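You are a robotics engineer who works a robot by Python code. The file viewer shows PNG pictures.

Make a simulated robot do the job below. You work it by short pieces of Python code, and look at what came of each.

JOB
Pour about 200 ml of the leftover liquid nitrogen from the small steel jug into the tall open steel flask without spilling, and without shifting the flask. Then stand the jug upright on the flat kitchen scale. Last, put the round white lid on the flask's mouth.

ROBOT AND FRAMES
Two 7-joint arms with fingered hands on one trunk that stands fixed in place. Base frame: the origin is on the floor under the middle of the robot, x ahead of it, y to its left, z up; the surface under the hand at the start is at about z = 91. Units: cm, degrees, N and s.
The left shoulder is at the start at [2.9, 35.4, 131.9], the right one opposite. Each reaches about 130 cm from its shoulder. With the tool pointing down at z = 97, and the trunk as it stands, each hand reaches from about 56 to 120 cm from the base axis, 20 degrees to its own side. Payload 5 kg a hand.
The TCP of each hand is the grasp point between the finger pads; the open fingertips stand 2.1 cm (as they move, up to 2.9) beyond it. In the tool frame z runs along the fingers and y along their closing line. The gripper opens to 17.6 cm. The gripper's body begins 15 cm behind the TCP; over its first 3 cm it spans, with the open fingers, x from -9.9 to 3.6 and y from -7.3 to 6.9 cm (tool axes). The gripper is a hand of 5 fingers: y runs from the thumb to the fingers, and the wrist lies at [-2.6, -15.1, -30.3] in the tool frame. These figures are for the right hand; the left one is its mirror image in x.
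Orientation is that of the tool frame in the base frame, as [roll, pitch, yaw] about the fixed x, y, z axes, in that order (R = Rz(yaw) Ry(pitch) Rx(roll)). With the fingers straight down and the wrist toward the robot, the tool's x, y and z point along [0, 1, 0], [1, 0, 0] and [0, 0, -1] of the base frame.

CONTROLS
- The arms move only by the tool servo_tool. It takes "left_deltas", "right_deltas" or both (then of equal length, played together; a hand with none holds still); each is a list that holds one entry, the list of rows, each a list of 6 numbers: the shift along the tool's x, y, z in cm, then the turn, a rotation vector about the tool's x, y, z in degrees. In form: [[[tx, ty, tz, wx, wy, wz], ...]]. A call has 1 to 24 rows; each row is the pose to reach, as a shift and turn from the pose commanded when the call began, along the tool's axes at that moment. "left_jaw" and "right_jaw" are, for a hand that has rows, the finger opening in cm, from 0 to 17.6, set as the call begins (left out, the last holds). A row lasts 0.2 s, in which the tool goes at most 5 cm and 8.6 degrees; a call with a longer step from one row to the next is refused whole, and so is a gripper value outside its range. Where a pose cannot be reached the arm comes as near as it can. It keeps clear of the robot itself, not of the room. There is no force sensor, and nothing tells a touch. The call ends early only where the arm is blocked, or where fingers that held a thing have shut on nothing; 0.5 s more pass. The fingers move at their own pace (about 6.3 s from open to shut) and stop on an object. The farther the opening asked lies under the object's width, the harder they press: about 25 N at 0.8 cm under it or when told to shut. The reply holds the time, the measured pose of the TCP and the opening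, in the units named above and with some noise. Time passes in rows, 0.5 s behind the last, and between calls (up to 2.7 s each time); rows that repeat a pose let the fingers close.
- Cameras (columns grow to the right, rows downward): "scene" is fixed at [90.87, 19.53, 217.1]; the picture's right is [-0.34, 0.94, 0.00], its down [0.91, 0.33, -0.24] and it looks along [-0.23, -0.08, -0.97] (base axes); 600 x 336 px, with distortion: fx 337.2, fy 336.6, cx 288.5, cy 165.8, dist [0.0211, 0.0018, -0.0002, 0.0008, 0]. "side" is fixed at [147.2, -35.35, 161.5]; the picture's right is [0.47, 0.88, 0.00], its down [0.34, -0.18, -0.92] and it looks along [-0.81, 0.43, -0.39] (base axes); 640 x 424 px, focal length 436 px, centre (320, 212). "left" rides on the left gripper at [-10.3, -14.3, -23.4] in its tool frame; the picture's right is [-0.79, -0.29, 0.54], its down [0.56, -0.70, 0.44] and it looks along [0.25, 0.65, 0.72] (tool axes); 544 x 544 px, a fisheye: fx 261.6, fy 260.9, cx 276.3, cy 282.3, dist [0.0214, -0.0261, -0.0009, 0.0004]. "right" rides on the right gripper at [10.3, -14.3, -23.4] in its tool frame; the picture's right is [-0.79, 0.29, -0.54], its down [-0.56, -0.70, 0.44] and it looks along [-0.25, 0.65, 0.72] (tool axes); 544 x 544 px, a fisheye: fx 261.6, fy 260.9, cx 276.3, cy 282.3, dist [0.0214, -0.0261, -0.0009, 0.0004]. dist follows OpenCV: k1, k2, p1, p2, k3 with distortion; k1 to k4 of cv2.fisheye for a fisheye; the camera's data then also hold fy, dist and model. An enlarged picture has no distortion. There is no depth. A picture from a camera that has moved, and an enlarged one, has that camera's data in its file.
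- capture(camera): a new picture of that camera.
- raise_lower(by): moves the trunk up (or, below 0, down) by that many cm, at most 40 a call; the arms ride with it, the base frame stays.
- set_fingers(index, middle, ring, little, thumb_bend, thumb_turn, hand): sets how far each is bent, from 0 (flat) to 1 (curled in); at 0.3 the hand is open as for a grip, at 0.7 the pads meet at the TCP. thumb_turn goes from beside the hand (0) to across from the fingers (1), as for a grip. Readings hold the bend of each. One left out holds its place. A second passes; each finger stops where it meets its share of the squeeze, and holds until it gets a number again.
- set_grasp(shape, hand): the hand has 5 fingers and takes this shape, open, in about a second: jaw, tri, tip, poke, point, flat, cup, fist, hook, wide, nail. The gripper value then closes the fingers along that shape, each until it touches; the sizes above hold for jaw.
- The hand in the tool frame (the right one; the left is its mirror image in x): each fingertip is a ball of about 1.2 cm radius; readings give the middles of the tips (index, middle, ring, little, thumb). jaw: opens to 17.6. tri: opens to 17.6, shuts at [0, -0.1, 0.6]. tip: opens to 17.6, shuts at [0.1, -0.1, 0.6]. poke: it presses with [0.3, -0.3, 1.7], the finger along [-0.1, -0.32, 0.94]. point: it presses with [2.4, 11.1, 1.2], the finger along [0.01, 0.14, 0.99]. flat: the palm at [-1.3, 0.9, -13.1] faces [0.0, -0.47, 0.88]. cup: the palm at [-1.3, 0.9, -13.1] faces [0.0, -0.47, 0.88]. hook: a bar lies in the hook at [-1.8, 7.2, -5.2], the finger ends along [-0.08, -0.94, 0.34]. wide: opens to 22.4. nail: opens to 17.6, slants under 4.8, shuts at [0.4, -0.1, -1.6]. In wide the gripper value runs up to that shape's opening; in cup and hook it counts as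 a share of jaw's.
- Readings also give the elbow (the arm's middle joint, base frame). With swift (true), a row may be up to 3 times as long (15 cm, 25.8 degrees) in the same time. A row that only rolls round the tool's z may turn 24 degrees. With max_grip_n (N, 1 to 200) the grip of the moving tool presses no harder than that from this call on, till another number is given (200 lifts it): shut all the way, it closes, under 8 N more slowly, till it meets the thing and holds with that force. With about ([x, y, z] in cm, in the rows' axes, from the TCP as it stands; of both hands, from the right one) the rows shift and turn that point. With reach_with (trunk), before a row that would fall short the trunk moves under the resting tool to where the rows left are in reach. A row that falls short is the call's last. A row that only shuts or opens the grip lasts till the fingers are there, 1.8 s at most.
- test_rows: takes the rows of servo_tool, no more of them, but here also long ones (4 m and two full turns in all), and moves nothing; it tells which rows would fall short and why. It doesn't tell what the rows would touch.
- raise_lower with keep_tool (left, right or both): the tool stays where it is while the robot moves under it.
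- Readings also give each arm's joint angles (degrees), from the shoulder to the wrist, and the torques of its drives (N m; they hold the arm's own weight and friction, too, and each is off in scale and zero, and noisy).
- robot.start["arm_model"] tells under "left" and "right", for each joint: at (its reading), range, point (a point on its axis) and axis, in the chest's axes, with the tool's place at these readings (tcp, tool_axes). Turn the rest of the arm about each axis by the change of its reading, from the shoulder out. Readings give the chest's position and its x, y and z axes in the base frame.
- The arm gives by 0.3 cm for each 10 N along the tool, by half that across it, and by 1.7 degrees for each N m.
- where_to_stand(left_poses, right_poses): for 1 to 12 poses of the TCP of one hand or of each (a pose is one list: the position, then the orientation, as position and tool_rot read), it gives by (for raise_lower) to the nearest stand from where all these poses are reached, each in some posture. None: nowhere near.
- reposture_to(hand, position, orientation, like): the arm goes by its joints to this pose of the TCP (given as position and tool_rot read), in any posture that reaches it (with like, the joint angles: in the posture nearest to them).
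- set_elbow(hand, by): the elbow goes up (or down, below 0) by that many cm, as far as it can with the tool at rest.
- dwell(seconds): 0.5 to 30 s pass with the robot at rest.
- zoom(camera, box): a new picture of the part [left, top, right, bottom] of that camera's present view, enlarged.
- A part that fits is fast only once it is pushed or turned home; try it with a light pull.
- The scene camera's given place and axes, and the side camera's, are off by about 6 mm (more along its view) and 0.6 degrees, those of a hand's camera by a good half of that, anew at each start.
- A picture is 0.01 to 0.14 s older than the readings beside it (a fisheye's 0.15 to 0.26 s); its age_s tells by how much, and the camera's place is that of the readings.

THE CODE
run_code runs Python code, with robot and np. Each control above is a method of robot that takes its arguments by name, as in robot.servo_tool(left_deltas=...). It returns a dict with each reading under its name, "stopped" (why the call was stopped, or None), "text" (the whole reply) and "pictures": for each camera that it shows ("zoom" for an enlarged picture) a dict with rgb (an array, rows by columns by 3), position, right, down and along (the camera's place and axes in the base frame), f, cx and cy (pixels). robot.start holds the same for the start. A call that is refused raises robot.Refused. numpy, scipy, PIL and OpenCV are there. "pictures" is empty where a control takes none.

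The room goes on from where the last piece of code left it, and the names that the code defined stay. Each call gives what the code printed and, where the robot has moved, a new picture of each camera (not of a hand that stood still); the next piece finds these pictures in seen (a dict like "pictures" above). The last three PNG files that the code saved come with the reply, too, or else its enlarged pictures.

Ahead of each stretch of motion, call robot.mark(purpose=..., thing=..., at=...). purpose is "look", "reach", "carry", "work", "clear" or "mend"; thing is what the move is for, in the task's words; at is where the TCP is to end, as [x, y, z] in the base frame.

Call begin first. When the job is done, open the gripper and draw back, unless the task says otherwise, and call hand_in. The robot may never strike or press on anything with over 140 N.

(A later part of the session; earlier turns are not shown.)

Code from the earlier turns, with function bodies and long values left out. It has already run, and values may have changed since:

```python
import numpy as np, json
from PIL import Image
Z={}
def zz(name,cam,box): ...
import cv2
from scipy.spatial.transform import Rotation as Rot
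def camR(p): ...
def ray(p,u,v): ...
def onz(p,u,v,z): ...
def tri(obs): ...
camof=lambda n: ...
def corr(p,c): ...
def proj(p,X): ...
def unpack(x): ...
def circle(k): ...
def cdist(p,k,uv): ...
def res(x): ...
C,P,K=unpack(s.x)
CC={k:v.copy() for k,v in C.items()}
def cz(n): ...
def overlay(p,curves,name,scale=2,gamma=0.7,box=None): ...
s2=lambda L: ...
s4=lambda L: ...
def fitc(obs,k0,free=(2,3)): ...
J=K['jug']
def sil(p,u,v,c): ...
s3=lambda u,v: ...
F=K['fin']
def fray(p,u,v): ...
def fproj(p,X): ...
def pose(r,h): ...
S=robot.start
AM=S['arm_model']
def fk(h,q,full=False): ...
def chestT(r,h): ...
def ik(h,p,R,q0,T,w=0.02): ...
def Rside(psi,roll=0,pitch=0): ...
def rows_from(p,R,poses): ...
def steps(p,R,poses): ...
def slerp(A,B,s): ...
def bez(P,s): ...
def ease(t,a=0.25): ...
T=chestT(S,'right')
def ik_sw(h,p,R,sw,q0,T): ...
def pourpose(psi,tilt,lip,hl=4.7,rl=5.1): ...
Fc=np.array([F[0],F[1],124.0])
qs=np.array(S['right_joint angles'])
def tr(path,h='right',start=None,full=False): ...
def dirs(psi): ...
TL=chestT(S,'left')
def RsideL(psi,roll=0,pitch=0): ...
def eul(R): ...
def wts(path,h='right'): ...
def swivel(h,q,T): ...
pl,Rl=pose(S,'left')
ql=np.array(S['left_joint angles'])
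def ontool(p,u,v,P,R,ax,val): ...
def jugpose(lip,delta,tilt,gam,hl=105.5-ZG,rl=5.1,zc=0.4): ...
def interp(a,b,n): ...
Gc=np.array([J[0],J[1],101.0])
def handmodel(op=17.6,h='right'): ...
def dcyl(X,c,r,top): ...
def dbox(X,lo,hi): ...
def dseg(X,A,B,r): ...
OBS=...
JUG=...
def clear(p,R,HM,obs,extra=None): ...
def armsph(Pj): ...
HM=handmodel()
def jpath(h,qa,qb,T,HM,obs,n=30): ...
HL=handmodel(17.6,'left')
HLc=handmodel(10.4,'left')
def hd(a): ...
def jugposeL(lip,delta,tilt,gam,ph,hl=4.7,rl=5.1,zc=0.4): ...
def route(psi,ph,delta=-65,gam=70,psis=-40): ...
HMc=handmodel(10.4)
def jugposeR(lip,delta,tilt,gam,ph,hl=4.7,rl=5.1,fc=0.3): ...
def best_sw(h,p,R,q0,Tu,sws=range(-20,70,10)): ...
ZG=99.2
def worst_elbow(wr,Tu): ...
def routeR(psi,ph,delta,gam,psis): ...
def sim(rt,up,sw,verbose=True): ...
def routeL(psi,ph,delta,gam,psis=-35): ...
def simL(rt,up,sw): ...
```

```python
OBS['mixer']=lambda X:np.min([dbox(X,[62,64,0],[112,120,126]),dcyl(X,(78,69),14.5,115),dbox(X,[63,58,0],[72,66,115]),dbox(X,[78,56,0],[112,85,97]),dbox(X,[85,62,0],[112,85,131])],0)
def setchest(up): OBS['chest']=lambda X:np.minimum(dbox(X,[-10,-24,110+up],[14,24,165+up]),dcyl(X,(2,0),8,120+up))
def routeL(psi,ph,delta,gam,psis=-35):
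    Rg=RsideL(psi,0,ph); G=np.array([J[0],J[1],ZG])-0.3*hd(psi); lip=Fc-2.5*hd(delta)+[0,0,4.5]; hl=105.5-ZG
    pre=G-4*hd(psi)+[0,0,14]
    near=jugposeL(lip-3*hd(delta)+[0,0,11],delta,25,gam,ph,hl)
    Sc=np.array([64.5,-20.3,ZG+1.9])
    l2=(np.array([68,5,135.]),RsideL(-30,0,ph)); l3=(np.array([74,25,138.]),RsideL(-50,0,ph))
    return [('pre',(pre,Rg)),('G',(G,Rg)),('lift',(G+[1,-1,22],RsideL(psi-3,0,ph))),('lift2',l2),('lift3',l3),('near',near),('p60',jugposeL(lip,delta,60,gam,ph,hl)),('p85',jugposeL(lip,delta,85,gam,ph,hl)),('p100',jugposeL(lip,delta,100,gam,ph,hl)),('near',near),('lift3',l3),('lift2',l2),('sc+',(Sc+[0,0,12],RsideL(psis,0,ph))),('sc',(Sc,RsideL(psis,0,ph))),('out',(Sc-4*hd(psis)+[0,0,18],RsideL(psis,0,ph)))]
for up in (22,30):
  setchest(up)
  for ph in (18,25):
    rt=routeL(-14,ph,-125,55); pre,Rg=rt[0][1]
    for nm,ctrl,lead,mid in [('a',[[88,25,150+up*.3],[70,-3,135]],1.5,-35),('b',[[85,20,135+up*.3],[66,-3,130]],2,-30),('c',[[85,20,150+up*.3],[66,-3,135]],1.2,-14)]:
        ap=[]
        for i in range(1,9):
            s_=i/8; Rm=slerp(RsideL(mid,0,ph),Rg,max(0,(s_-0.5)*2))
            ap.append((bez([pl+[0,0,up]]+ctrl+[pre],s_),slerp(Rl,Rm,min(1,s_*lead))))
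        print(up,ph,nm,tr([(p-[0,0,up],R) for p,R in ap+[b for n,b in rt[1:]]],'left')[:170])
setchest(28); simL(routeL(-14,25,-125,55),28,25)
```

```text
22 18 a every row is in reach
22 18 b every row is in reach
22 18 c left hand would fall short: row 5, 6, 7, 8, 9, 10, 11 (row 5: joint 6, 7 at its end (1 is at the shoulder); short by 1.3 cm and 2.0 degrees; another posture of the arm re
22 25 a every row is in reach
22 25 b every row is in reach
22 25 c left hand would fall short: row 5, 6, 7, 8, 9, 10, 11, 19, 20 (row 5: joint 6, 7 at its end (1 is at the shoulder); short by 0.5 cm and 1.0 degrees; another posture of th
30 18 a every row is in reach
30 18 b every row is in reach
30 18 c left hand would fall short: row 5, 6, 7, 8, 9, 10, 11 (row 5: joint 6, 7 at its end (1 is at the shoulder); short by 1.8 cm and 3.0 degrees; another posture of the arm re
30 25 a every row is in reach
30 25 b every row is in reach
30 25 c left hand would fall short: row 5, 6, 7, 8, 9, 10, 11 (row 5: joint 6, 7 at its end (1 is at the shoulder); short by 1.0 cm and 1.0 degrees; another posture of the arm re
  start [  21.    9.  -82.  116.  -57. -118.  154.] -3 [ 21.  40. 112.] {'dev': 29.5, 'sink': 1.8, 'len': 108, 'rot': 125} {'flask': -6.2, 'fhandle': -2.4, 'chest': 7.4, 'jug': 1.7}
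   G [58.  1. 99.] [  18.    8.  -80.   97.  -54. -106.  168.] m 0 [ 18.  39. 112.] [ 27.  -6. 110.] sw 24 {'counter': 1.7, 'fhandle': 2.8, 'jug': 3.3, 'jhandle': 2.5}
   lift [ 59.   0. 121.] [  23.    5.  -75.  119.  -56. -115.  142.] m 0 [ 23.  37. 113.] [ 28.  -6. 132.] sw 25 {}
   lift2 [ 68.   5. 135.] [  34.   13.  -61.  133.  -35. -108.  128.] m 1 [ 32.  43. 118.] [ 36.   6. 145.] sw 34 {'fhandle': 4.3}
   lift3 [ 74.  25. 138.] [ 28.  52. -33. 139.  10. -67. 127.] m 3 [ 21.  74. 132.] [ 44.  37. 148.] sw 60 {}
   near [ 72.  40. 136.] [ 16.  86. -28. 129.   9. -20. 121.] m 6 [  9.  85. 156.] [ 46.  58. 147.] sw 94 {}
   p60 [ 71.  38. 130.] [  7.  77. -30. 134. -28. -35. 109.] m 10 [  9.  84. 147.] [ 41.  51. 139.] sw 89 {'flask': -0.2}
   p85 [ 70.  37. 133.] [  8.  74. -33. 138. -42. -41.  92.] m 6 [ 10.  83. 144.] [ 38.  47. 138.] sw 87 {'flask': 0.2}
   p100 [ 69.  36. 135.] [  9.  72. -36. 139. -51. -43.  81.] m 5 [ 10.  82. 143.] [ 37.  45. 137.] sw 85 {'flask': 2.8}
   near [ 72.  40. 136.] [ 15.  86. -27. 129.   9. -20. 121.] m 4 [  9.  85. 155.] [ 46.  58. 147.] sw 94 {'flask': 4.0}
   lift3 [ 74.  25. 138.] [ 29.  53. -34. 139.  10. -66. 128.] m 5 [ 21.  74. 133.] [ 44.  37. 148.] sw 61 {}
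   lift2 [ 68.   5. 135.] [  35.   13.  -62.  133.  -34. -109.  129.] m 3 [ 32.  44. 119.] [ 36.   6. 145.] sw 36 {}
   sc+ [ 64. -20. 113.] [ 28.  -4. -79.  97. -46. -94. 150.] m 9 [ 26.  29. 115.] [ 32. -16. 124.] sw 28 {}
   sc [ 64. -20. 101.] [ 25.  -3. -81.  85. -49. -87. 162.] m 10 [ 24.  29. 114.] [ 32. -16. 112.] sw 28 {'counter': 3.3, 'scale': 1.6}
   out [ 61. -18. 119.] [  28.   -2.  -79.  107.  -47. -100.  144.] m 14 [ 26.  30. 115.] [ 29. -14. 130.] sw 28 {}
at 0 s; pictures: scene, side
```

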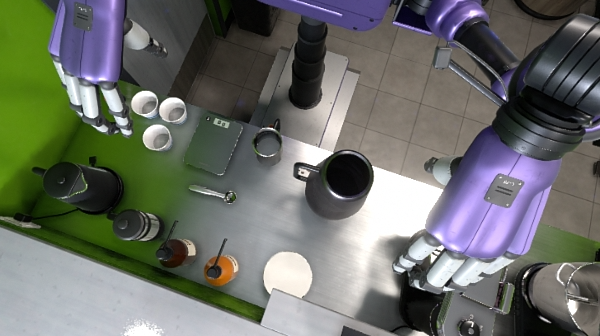

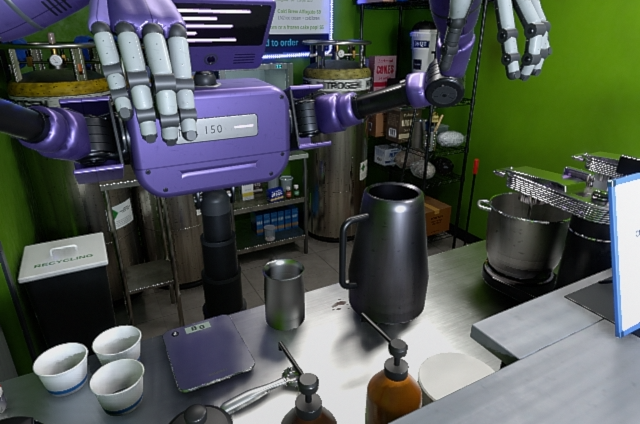

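```python
UP=24; PH=22; PSI=-13; ZG=99.5; setchest(UP)
Rg=RsideL(PSI,0,PH); G=np.array([J[0],J[1],ZG])-0.3*hd(PSI); pre=G-4*hd(PSI)+[0,0,12]
def timed(fn,n,a=0.2,wr=0.55):
    ss=np.linspace(0,1,201); P=[fn(s) for s in ss]; d,an=steps(*P[0],P); c=np.cumsum(np.hypot(d,an*wr)); c/=c[-1]
    return [fn(float(np.interp(ease(i/n,a),c,ss))) for i in range(1,n+1)]
def sm(t): t=min(max(t,0),1); return t*t*(3-2*t)
def apfn(pa,Ra):
    def fn(s_):
        Rm=slerp(RsideL(-35,0,PH),Rg,sm((s_-0.45)/0.55))
        return bez([pa,[88,25,157],[70,-4,135],pre],s_),slerp(Ra,Rm,1-(1-min(1,s_*1.3))**1.3)
    return fn
def check(path,h,q,Tu,HMx,obs,every=3,thr=6):
    cl={}; lo,hi=np.array(AM[h]['range']).T
    for i,(p,R) in enumerate(path):
        q,e,el,wr=ik(h,p,R,q,Tu); c=clear(p,R,HMx,obs,armsph(fk(h,q,True)[2]@Tu[1].T+Tu[0]))
        for k,v in c.items():
            if v<cl.get(k,(99,))[0]: cl[k]=(round(v,1),i)
        if every and (i%every==every-1): print(i,p.round(1),q.round(0),round(e,1),el.round(0),wr.round(0))
    print('clearance',{k:v for k,v in cl.items() if v[0]<thr}); return q
path=timed(apfn(pl+[0,0,UP],Rl),24,0.18)
print([x.max() for x in steps(pl+[0,0,UP],Rl,path)])
Tu=(TL[0]+[0,0,UP],TL[1]); H15=handmodel(15,'left')
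q=check(path+interp((pre,Rg),(G,Rg),6),'left',ql,Tu,H15,{**OBS,**JUG})
print(tr([(p-[0,0,UP],R) for p,R in path],'left'))
print('lid bottom',fitc({'l_lid':[(130,392),(200,430),(270,439),(350,422),(420,370),(456,300)],'r_lid':[(125,345),(190,403),(270,430),(340,432),(420,408),(462,365)]},[*K['lid'][:2],90.5,8.55],(2,)))
```

```text
[np.float64(5.06477953040989), np.float64(6.358351144480464)]
2 [ 77.8  38.9 175.1] [ 107.   40.  -48.   87.   69. -112.   42.] 0.0 [ 43.  65. 168.] [ 61.  43. 204.]
5 [ 79.9  31.6 166.7] [  95.   43.  -45.  103.   63. -103.   67.] 0.0 [ 43.  67. 160.] [ 59.  39. 192.]
8 [ 79.5  23.3 157.5] [ 82.  42. -46. 120.  49. -98.  94.] 0.0 [ 43.  67. 151.] [ 54.  32. 178.]
11 [ 76.5  15.  147.8] [  70.   37.  -52.  133.   26. -101.  119.] 0.0 [ 44.  63. 141.] [ 48.  23. 164.]
14 [ 71.7   8.  138. ] [  60.   26.  -68.  136.   -4. -112.  138.] 0.0 [ 44.  54. 131.] [ 40.  12. 150.]
17 [ 65.5   3.1 127.9] [  34.    9.  -70.  128.  -45. -115.  137.] 0.0 [ 32.  40. 114.] [ 33.  -0. 137.]
20 [ 57.6   1.6 116.1] [  20.    5.  -76.  118.  -62. -115.  146.] 0.0 [ 21.  37. 108.] [ 26.  -6. 125.]
23 [ 54.6   2.4 111.5] [  17.    7.  -79.  116.  -64. -115.  151.] 0.0 [ 17.  38. 107.] [ 23.  -6. 120.]
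26 [ 56.5   1.9 105.5] [  16.    8.  -78.  109.  -61. -110.  158.] 0.0 [ 17.  39. 107.] [ 25.  -6. 114.]
29 [58.5  1.5 99.5] [  16.    7.  -77.  101.  -60. -106.  165.] 0.0 [ 17.  38. 107.] [ 27.  -7. 108.]
clearance {'counter': (1.5, 29), 'flask': (3.3, 16), 'fhandle': (1.7, 18), 'jug': (2.2, 29), 'jhandle': (2.4, 29)}
every row is in reach
lid bottom (array([99.29, 23.26, 90.29,  8.55]), 0.93)
at 0 s; pictures: scene, side
```

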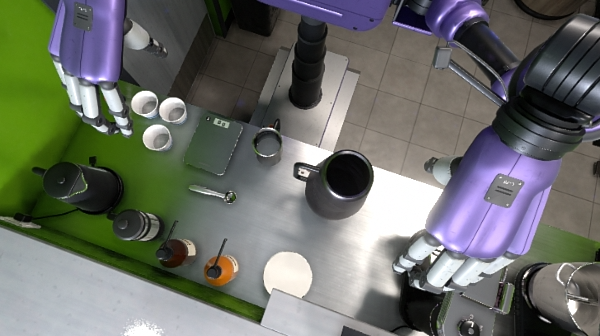

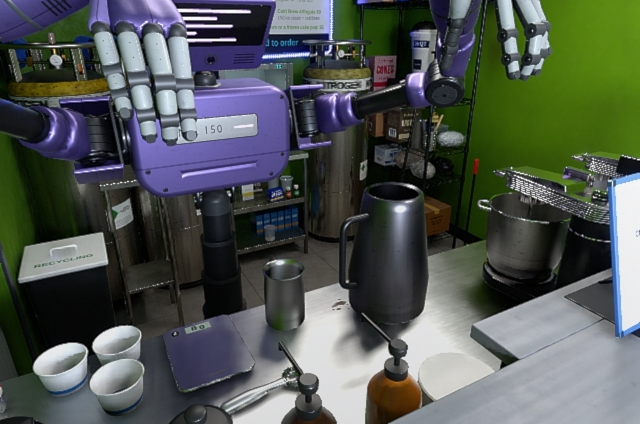

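```python
pre=np.array([56.5,0.3,115.0]); Rpre=RsideL(-18,0,PH)
def apfn(pa,Ra):
    def fn(s_):
        Rm=slerp(RsideL(-35,0,PH),Rpre,sm((s_-0.5)/0.5))
        return bez([pa,[86,22,157],[68,-8,135],pre],s_),slerp(Ra,Rm,1-(1-min(1,s_*1.3))**1.3)
    return fn
def show(r,h='left'):
    print('t',r['time_s'],'stopped',r['stopped'])
    for k in ('position','tool_rot','opening','bend','fingertips','joint angles','joint torques','elbow'): print(' ',k,r[h+'_'+k])
    print('  chest',r['chest position'])
robot.mark(purpose='reach',thing='small steel jug',at=[float(v) for v in G])
last=robot.raise_lower(by=UP); show(last); print(last['right_position'],last['right_elbow'])
pa,Ra=pose(last,'left'); Tu=chestT(last,'left'); print(Tu)
path=timed(apfn(pa,Ra),24,0.15)
print([x.max() for x in steps(pa,Ra,path)])
q=check(path,'left',np.array(last['left_joint angles']),Tu,H15,{**OBS,**JUG})
print(tr(path+[(G,Rg)][:0],'left'))
```

```text
t 3.5 stopped None
  position [76.46, 41.51, 178.03]
  tool_rot [-179.9, -0.1, 90.0]
  opening 17.55
  bend [0.3, 0.3, 0.3, 0.3, 0.3, 0.97]
  fingertips [[-1.08, 10.0, 0.65], [1.84, 10.01, 0.71], [4.83, 10.09, -0.06], [7.47, 9.87, -3.25], [-0.06, -10.09, 0.44]]
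  joint angles [107.9, 36.8, -46.3, 80.5, 66.6, -116.9, 31.9]
  joint torques [64.4, -6.53, 22.76, 9.5, -2.11, 4.3, -0.23]
  elbow [40.71, 63.09, 170.92]
  chest [2.22, 0.04, 155.81]
[68.33, -22.48, 170.98] [39.73, -61.75, 176.06]
(array([  4.11,   0.29, 155.83]), array([[ 1.  ,  0.  ,  0.03],
       [-0.  ,  1.  ,  0.  ],
       [-0.03, -0.  ,  1.  ]]))
[np.float64(4.710288451230788), np.float64(5.8157603320713385)]
2 [ 77.7  38.4 174.7] [ 104.   39.  -47.   87.   68. -112.   43.] 0.0 [ 43.  65. 168.] [ 61.  43. 204.]
5 [ 79.1  30.5 166.8] [  93.   41.  -45.  103.   62. -104.   67.] 0.0 [ 44.  66. 160.] [ 58.  38. 193.]
8 [ 78.5  22.  158.5] [  81.   40.  -45.  119.   50. -100.   93.] 0.0 [ 44.  66. 152.] [ 54.  30. 180.]
11 [ 75.9  13.8 149.9] [  71.   35.  -52.  131.   30. -103.  116.] 0.0 [ 45.  62. 143.] [ 48.  22. 167.]
14 [ 71.8   6.4 140.9] [  61.   26.  -65.  135.    3. -110.  134.] 0.0 [ 45.  54. 134.] [ 41.  13. 154.]
17 [ 66.6   1.  131.6] [  40.   11.  -71.  130.  -34. -115.  137.] 0.0 [ 37.  42. 118.] [ 34.   2. 141.]
20 [ 59.6  -1.  120.2] [  25.    5.  -77.  120.  -55. -115.  143.] 0.0 [ 25.  37. 110.] [ 27.  -6. 129.]
23 [ 56.5   0.3 115. ] [  21.    8.  -80.  119.  -58. -115.  148.] 0.0 [ 22.  39. 109.] [ 24.  -5. 124.]
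clearance {'fhandle': (4.1, 18), 'jug': (4.0, 23)}
every row is in reach
at 3 s; pictures: scene, right, left, side
```

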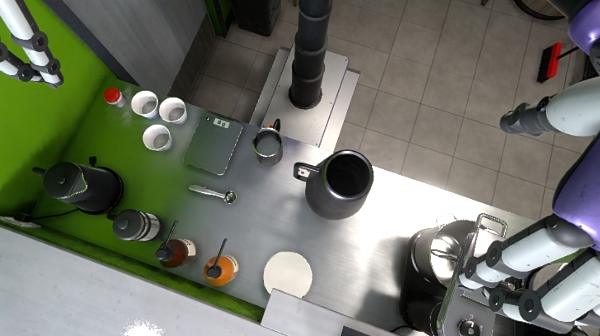

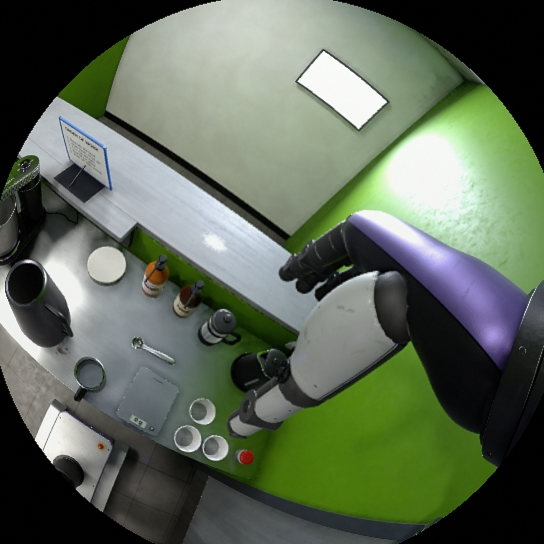

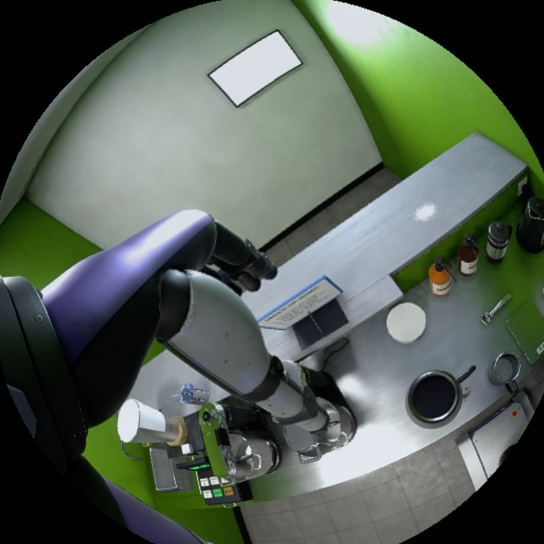

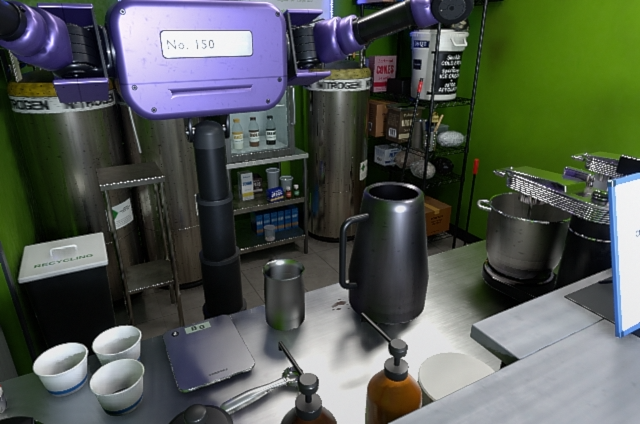

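```python
def zz(name,cam,box,save=True):
    r=robot.zoom(camera=cam, box=[float(v) for v in box]); p=r['pictures']['zoom']; Z[name]=p
    if save: Image.fromarray(p['rgb']).save(name+'.png')
    return p
# hand camera corrections, kept in the camera's own frame
HC={}
for h in ('left','right'):
    Rc=camR(S['pictures'][h]); HC[h]=np.r_[Rc.T@CC[h][:3],Rc.T@CC[h][3:]]
def cp(p,cam):
    if cam in HC: Rc=camR(p); return corr(p,np.r_[Rc@HC[cam][:3],Rc@HC[cam][3:]])
    return corr(p,CC[cam])
def cz(n): return cp(Z[n],camof(n))
def zat(name,cam,X,rad,save=True):
    p=robot.capture(camera=cam)['pictures'][cam]; X=np.array(X,float)
    D=np.array([[a,b,c] for a in(-1,0,1) for b in(-1,0,1) for c in(-1,0,1) if (a,b,c)!=(0,0,0)],float); D/=np.linalg.norm(D,axis=1)[:,None]
    uv=fproj(cp(p,cam),X+rad*D); H_,W_=p['rgb'].shape[:2]
    return zz(name,cam,[max(0,uv[:,0].min()),max(0,uv[:,1].min()),min(W_,uv[:,0].max()),min(H_,uv[:,1].max())],save)
zat('l_fl2','left',[F[0],F[1],123],9,False); overlay(cz('l_fl2'),[(circle(F),(255,0,0))],'o1.png',scale=1,gamma=0.45)
zat('r_fl2','right',[F[0],F[1],123],9,False); overlay(cz('r_fl2'),[(circle(F),(255,0,0))],'o2.png',scale=1,gamma=0.45)
CMD={'left':(pa,Ra)}
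def go(path,h='left',**kw):
    global last
    p,R=CMD[h]
    last=robot.servo_tool(**{h+'_deltas':[rows_from(p,R,path)]},**kw)
    CMD[h]=path[-1]; show(last,h)
    pm,Rm=pose(last,h); print('  err',pm-path[-1][0],np.degrees(Rot.from_matrix(Rm@path[-1][1].T).as_rotvec()))
    ex=[l for l in last['text'].split('\n') if not l.startswith(('left_','right_','time_s','chest','trunk'))]
    if ex: print(ex)
    return last
go(path,left_jaw=15.0);
```

```text
t 9.8 stopped None
  position [56.4, -0.02, 115.15]
  tool_rot [179.6, 67.9, 161.8]
  opening 14.91
  bend [0.36, 0.36, 0.36, 0.36, 0.37, 0.98]
  fingertips [[-1.07, 8.67, 0.78], [1.92, 8.67, 0.67], [4.77, 8.81, 0.02], [7.39, 8.77, -2.74], [0.04, -8.92, 0.5]]
  joint angles [13.6, 5.9, -74.3, 118.7, -63.5, -107.9, 144.0]
  joint torques [26.14, -17.36, 7.37, 33.48, -6.81, 2.32, -0.72]
  elbow [14.6, 36.97, 107.36]
  chest [2.26, 0.02, 155.85]
  err [-0.1  -0.32  0.15] [0.17 0.05 0.17]
["left joints allow a turn about the tool's z of: [260.0, -60.0]"]
at 10 s; pictures: scene, left, side, o1.png, o2.png
```

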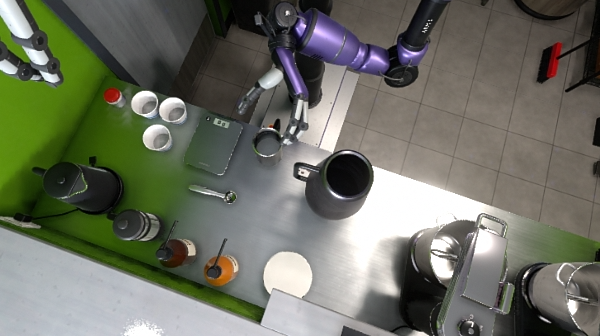

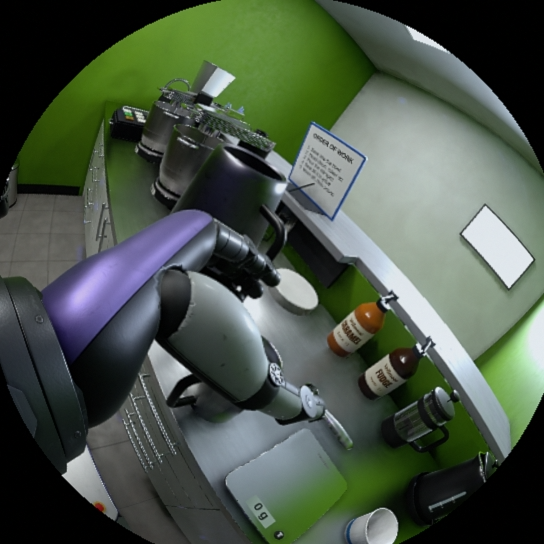

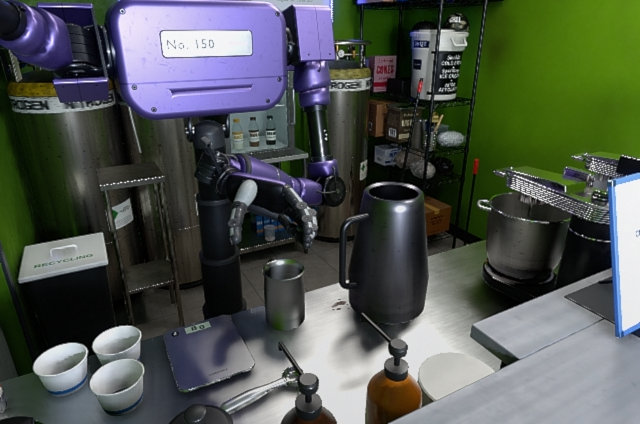

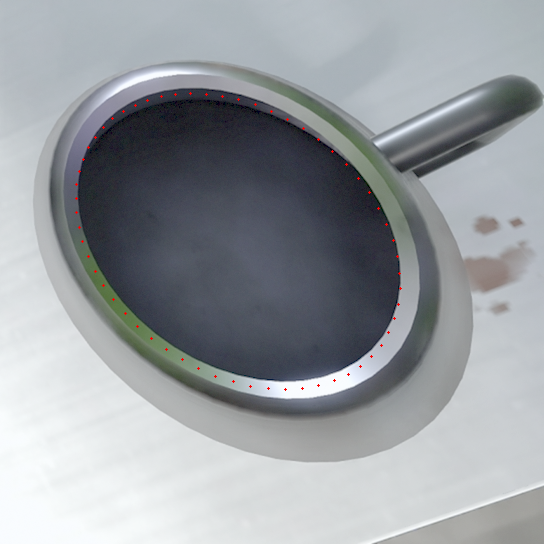

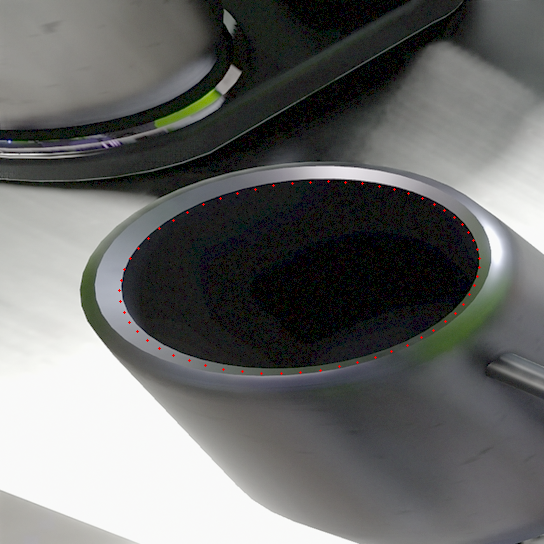

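```python
def ovhand(n,r,HMx,name,h='left',scale=2,extra=[]):
    p=cz(n); P,R=pose(r,h); im=cv2.resize((255*(p['rgb']/255.)**0.6).astype(np.uint8),None,fx=scale,fy=scale,interpolation=cv2.INTER_CUBIC)
    def dr(Sp,col):
        X=P+Sp[:,:3]@R.T; uv=(proj(p,X)+.5)*scale; dep=(X-p['position'])@camR(p)[:,2]
        for q,d,rr in zip(uv,dep,Sp[:,3]):
            if d>1 and np.abs(q).max()<1e4: cv2.circle(im,(int(q[0]),int(q[1])),int(rr*p['f']*scale/d),col,1)
    if HMx is not None: dr(HMx,(0,255,0))
    dr(np.c_[np.array(r[h+'_fingertips']),np.full(5,1.2)],(255,0,0))
    for X in extra:
        for q in (proj(p,X)[::12]+.5)*scale: cv2.circle(im,(int(q[0]),int(q[1])),1,(255,255,0),-1)
    Image.fromarray(im).save(name)
P_,R_=pose(last,'left'); c=P_+R_@[2,0,-7]
zat('sc_h1','scene',c,15,False); ovhand('sc_h1',last,H15,'o1.png')
zat('sd_h1','side',c,15,False); ovhand('sd_h1',last,None,'o2.png')
zat('r_h1','right',c,14,False); ovhand('r_h1',last,None,'o3.png')
```

```text
at 10 s; pictures: o1.png, o2.png, o3.png
```

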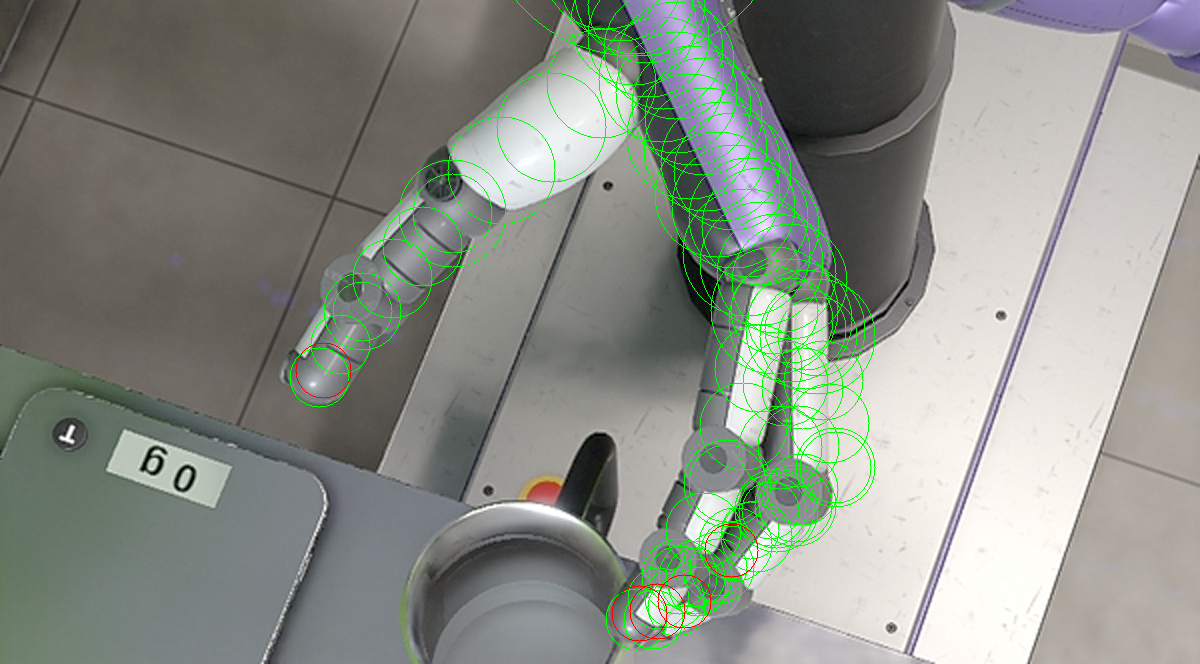

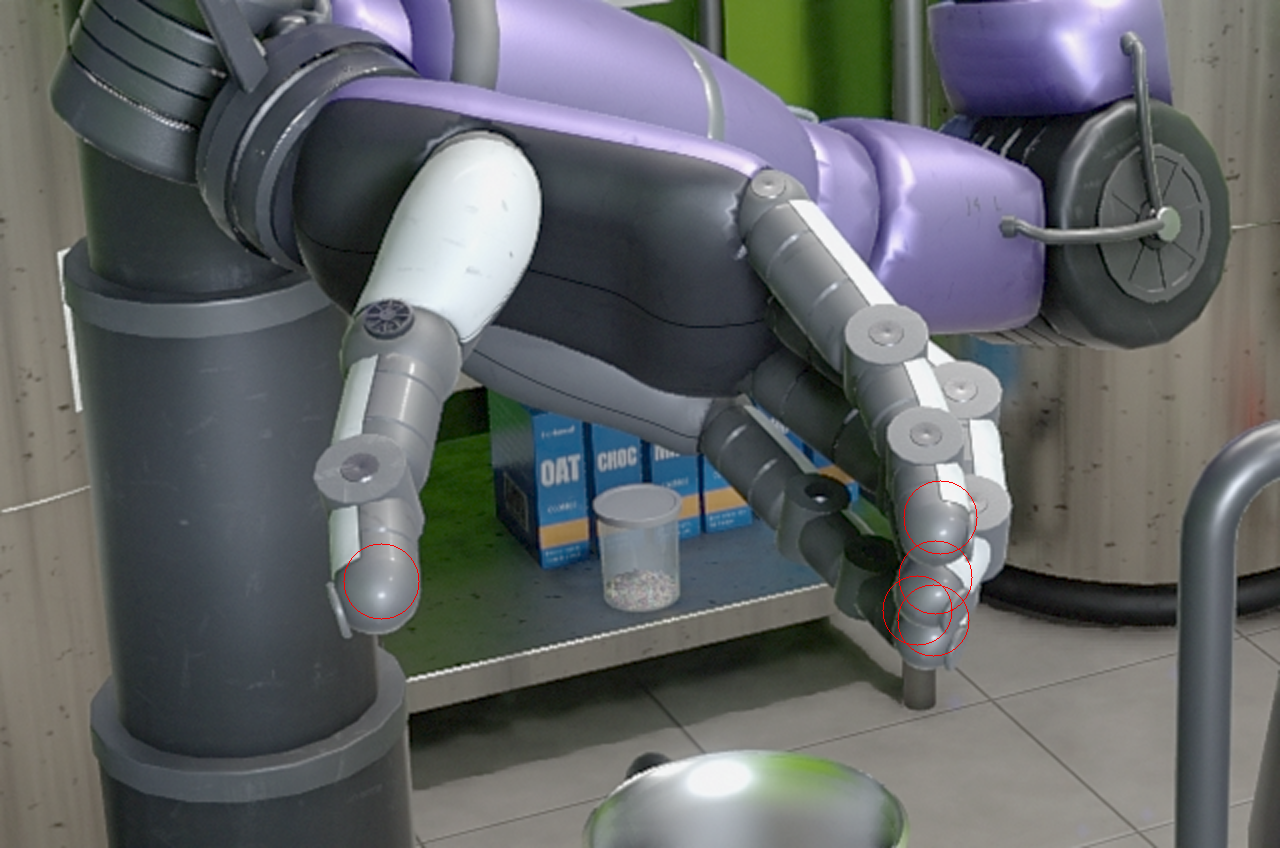

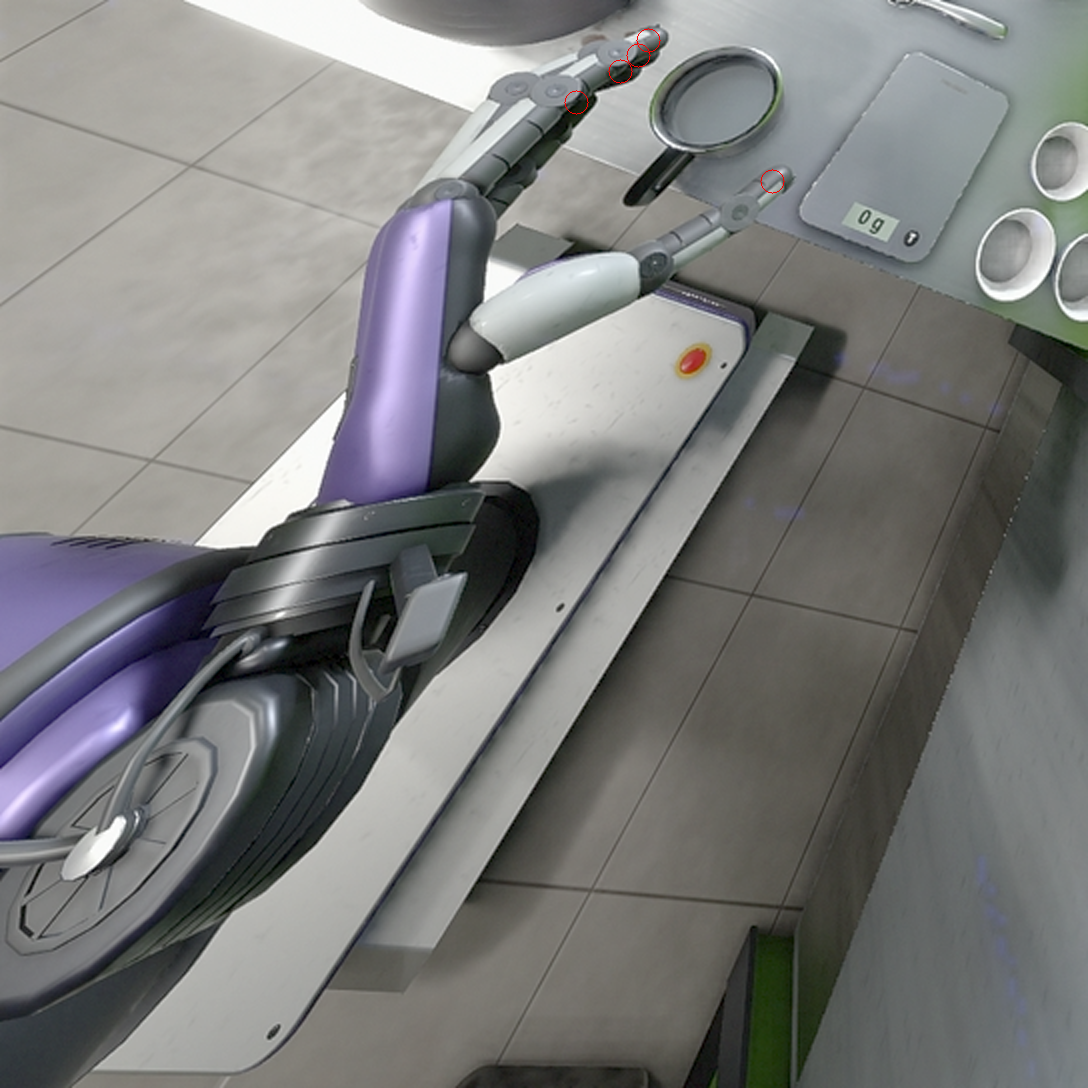

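```python
def tt(obs):
    X,e=tri([(cz(n),u/2,v/2) for n,u,v in obs]); return (R_.T@(X-P_)).round(1),e
print('thumb MCP hub',tt([('sc_h1',438,180),('sd_h1',387,317),('r_h1',653,264)]))
print('thumb IP hub',tt([('sc_h1',349,288),('sd_h1',358,467),('r_h1',740,211)]))
print('thumb base',tt([('sc_h1',606,60),('sd_h1',487,160),('r_h1',472,345)]))
print('index MCP hub',tt([('sc_h1',750,264),('sd_h1',767,184),('r_h1',450,189)]))
print('index PIP hub',tt([('sc_h1',714,458),('sd_h1',885,332),('r_h1',554,90)]))
print('index DIP hub',tt([('sc_h1',668,555),('sd_h1',926,433),('r_h1',615,53)]))
print('middle PIP hub',tt([('sc_h1',788,492),('sd_h1',960,390),('r_h1',516,89)]))
print('metacarpal inner',[ontool(cz('sc_h1'),u/2,v/2,P_,R_,0,-0.5).round(1) for u,v in [(512,209),(570,185),(620,135),(636,100)]])
print('metacarpal outer',[ontool(cz('sc_h1'),u/2,v/2,P_,R_,0,-0.5).round(1) for u,v in [(450,143),(510,88),(577,47)]])
for psi in (-8,-11,-13):
    R=RsideL(psi,0,PH); g=np.array([J[0],J[1],ZG])+0.2*hd(psi)
    print(psi,[(R.T@(np.array(x)-g)).round(1) for x in ([48.8,1.77,101.8],[49.3,1.75,102.4],[48.8,1.77,95])])
```

```text
thumb MCP hub (array([-2.3, -8.2, -9. ]), [0.07, 0.04, 0.04])
thumb IP hub (array([-1.4, -9.3, -3.1]), [0.06, 0.04, 0.06])
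thumb base (array([ -2. ,  -4.8, -16.9]), [0.3, 0.31, 0.11])
index MCP hub (array([ -3. ,   4.8, -13.4]), [0.04, 0.05, 0.07])
index PIP hub (array([-2.5,  7.9, -6.3]), [0.03, 0.07, 0.07])
index DIP hub (array([-2.1,  8.6, -2. ]), [0.07, 0.03, 0.04])
middle PIP hub (array([ 0.9, 10.6, -6.7]), [0.02, 0.03, 0.05])
metacarpal inner [array([-0.5, -5.6, -9.7]), array([ -0.5,  -4. , -11.9]), array([ -0.5,  -3.4, -14.7]), array([ -0.5,  -3.7, -16.2])]
metacarpal outer [array([ -0.5,  -9.4, -10.4]), array([ -0.5,  -8.5, -13.7]), array([ -0.5,  -7. , -16.6])]
-8 [array([  1.7,  -1. , -10.2]), array([  0.9,  -1. , -10. ]), array([ 8. , -1. , -7.7])]
-11 [array([  1.6,  -1.5, -10.2]), array([ 0.9, -1.5, -9.9]), array([ 7.9, -1.5, -7.6])]
-13 [array([  1.6,  -1.9, -10.1]), array([ 0.9, -1.8, -9.9]), array([ 7.9, -1.9, -7.6])]
at 10 s; pictures: none, as the robot has not moved
```

```python
FC=-0.2
Rg=RsideL(PSI,0,PH); G=np.array([J[0],J[1],ZG])-FC*hd(PSI)
CMD['left']=pose(last,'left'); pa,Ra=CMD['left']
path=timed(lambda s:(bez([pa,G+[-1.5,0.35,10],G+[-0.7,0.15,4],G],s),slerp(Ra,Rg,sm(s*1.6))),12,0.3)
Tu=chestT(last,'left')
check(path,'left',np.array(last['left_joint angles']),Tu,handmodel(14,'left'),{**OBS,**JUG})
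t=tr(path,'left'); print(t)
if t.startswith('every'):
    robot.mark(purpose='reach',thing='small steel jug',at=[float(v) for v in G])
    go(path,left_jaw=14.0)
    zat('sd_h2','side',G,11,False); ovhand('sd_h2',last,None,'o2.png',extra=[circle(J)])
    zat('sc_h2','scene',G+[-3,0,0],12,False); ovhand('sc_h2',last,None,'o1.png',extra=[circle(J)])
```

```text
2 [ 56.8   0.6 112.9] [  13.    7.  -74.  117.  -63. -107.  147.] 0.0 [ 16.  38. 107.] [ 25.  -5. 122.]
5 [ 57.7   1.3 107.5] [  12.    7.  -73.  110.  -63. -106.  154.] 0.0 [ 14.  37. 107.] [ 26.  -6. 116.]
8 [ 58.6   1.4 101.9] [  11.    7.  -73.  103.  -63. -103.  160.] 0.0 [ 14.  37. 107.] [ 27.  -7. 111.]
11 [59.   1.4 99.5] [  11.    6.  -73.  100.  -62. -101.  163.] 0.0 [ 14.  37. 107.] [ 27.  -7. 108.]
clearance {'counter': (1.5, 11), 'fhandle': (4.0, 11), 'jug': (1.3, 5), 'jhandle': (2.2, 11)}
every row is in reach
t 12.5 stopped None
  position [59.04, 1.54, 99.65]
  tool_rot [-179.4, 68.4, 167.6]
  opening 14.15
  bend [0.38, 0.38, 0.38, 0.39, 0.38, 0.98]
  fingertips [[-0.95, 8.16, 0.7], [1.88, 8.22, 0.7], [4.78, 8.31, 0.02], [7.49, 8.48, -2.39], [-0.04, -8.4, 0.6]]
  joint angles [5.3, 4.5, -67.1, 99.7, -67.4, -95.7, 161.0]
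  joint torques [21.45, -19.03, 5.81, 35.4, -7.45, 0.14, -0.67]
  elbow [8.02, 35.75, 106.29]
  chest [2.27, -0.0, 155.9]
  err [0.09 0.18 0.15] [-0.31 -0.34  0.04]
["left joints allow a turn about the tool's z of: [290.0, -50.0]"]
at 13 s; pictures: scene, left, side, o2.png, o1.png
```

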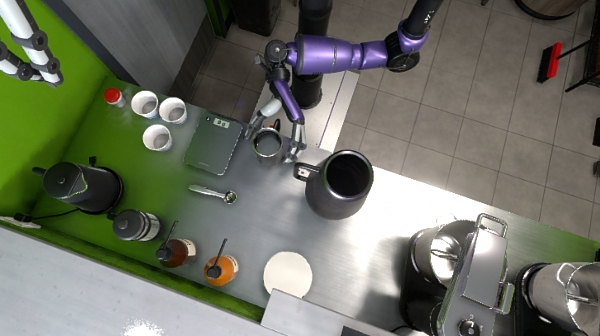

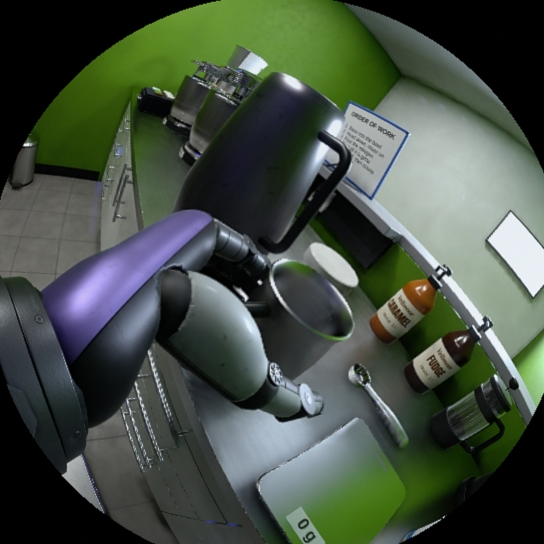

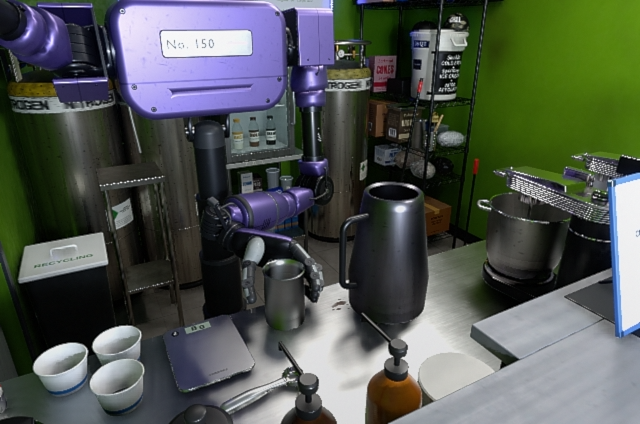

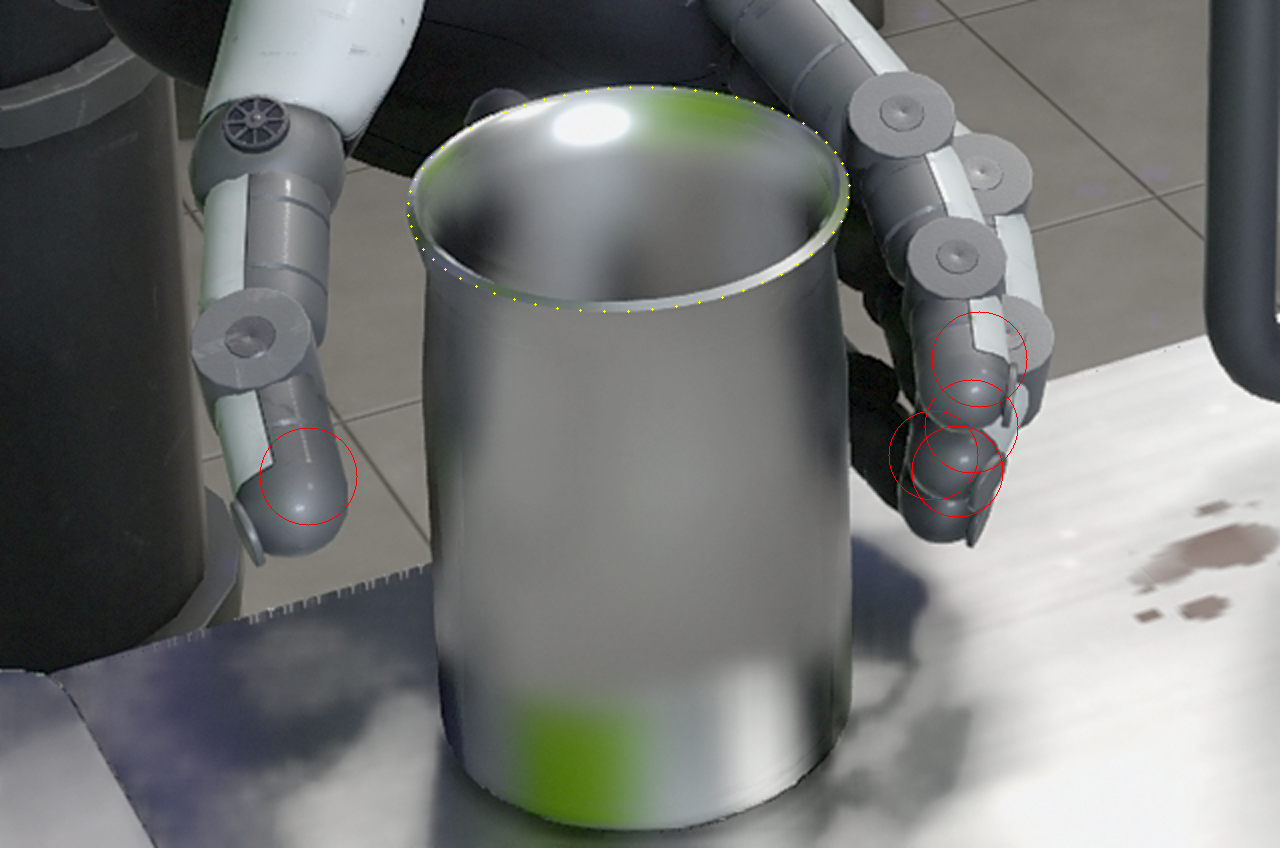

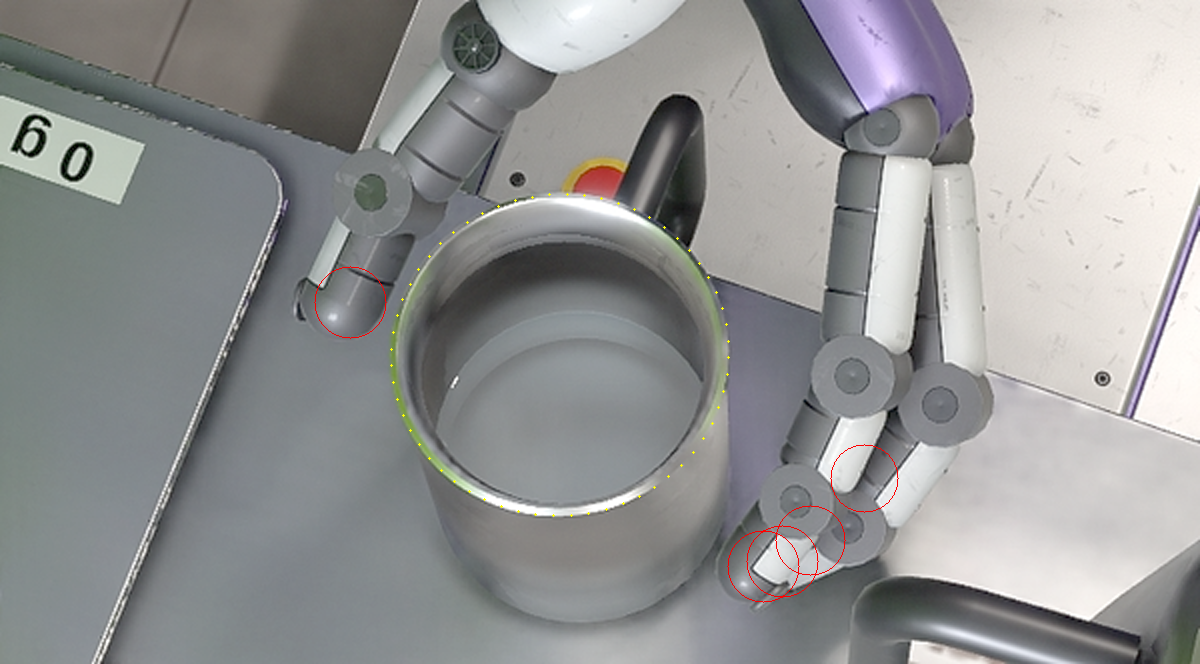

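```python
zz('l_g0','left',[250,240,370,360],False); r_g0=last
overlay(cz('l_g0'),[(circle(J),(255,0,0))],'o3.png')
pa,Ra=pose(last,'left'); CMD['left']=(pa,Ra)
G2=pa+0.15*Ra[:,1]
robot.mark(purpose='reach',thing='small steel jug',at=[float(v) for v in G2])
go([(G2,Ra)]*4,left_jaw=8.6)
zat('sd_h3','side',G,11,False); ovhand('sd_h3',last,None,'o2.png',extra=[circle(J)])
zz('l_g1','left',[250,240,370,360],False); r_g1=last
overlay(cz('l_g1'),[(circle(J),(255,0,0))],'o1.png')
```

```text
t 13.8 stopped None
  position [59.11, 1.52, 99.5]
  tool_rot [-179.7, 68.1, 167.2]
  opening 9.56
  bend [0.49, 0.49, 0.49, 0.51, 0.48, 1.0]
  fingertips [[-0.96, 5.84, 0.72], [1.88, 6.0, 0.67], [4.78, 6.0, -0.02], [7.39, 5.79, -2.09], [0.02, -6.3, 0.61]]
  joint angles [5.3, 4.6, -67.0, 99.9, -67.2, -95.6, 160.7]
  joint torques [21.93, -17.84, 5.14, 35.17, -7.14, -0.09, -0.86]
  elbow [8.13, 36.05, 106.09]
  chest [2.26, -0.0, 155.9]
  err [ 0.04 -0.17 -0.15] [ 0.17  0.27 -0.12]
["left joints allow a turn about the tool's z of: [290.0, -50.0]"]
at 14 s; pictures: scene, left, side, o3.png, o2.png, o1.png
```

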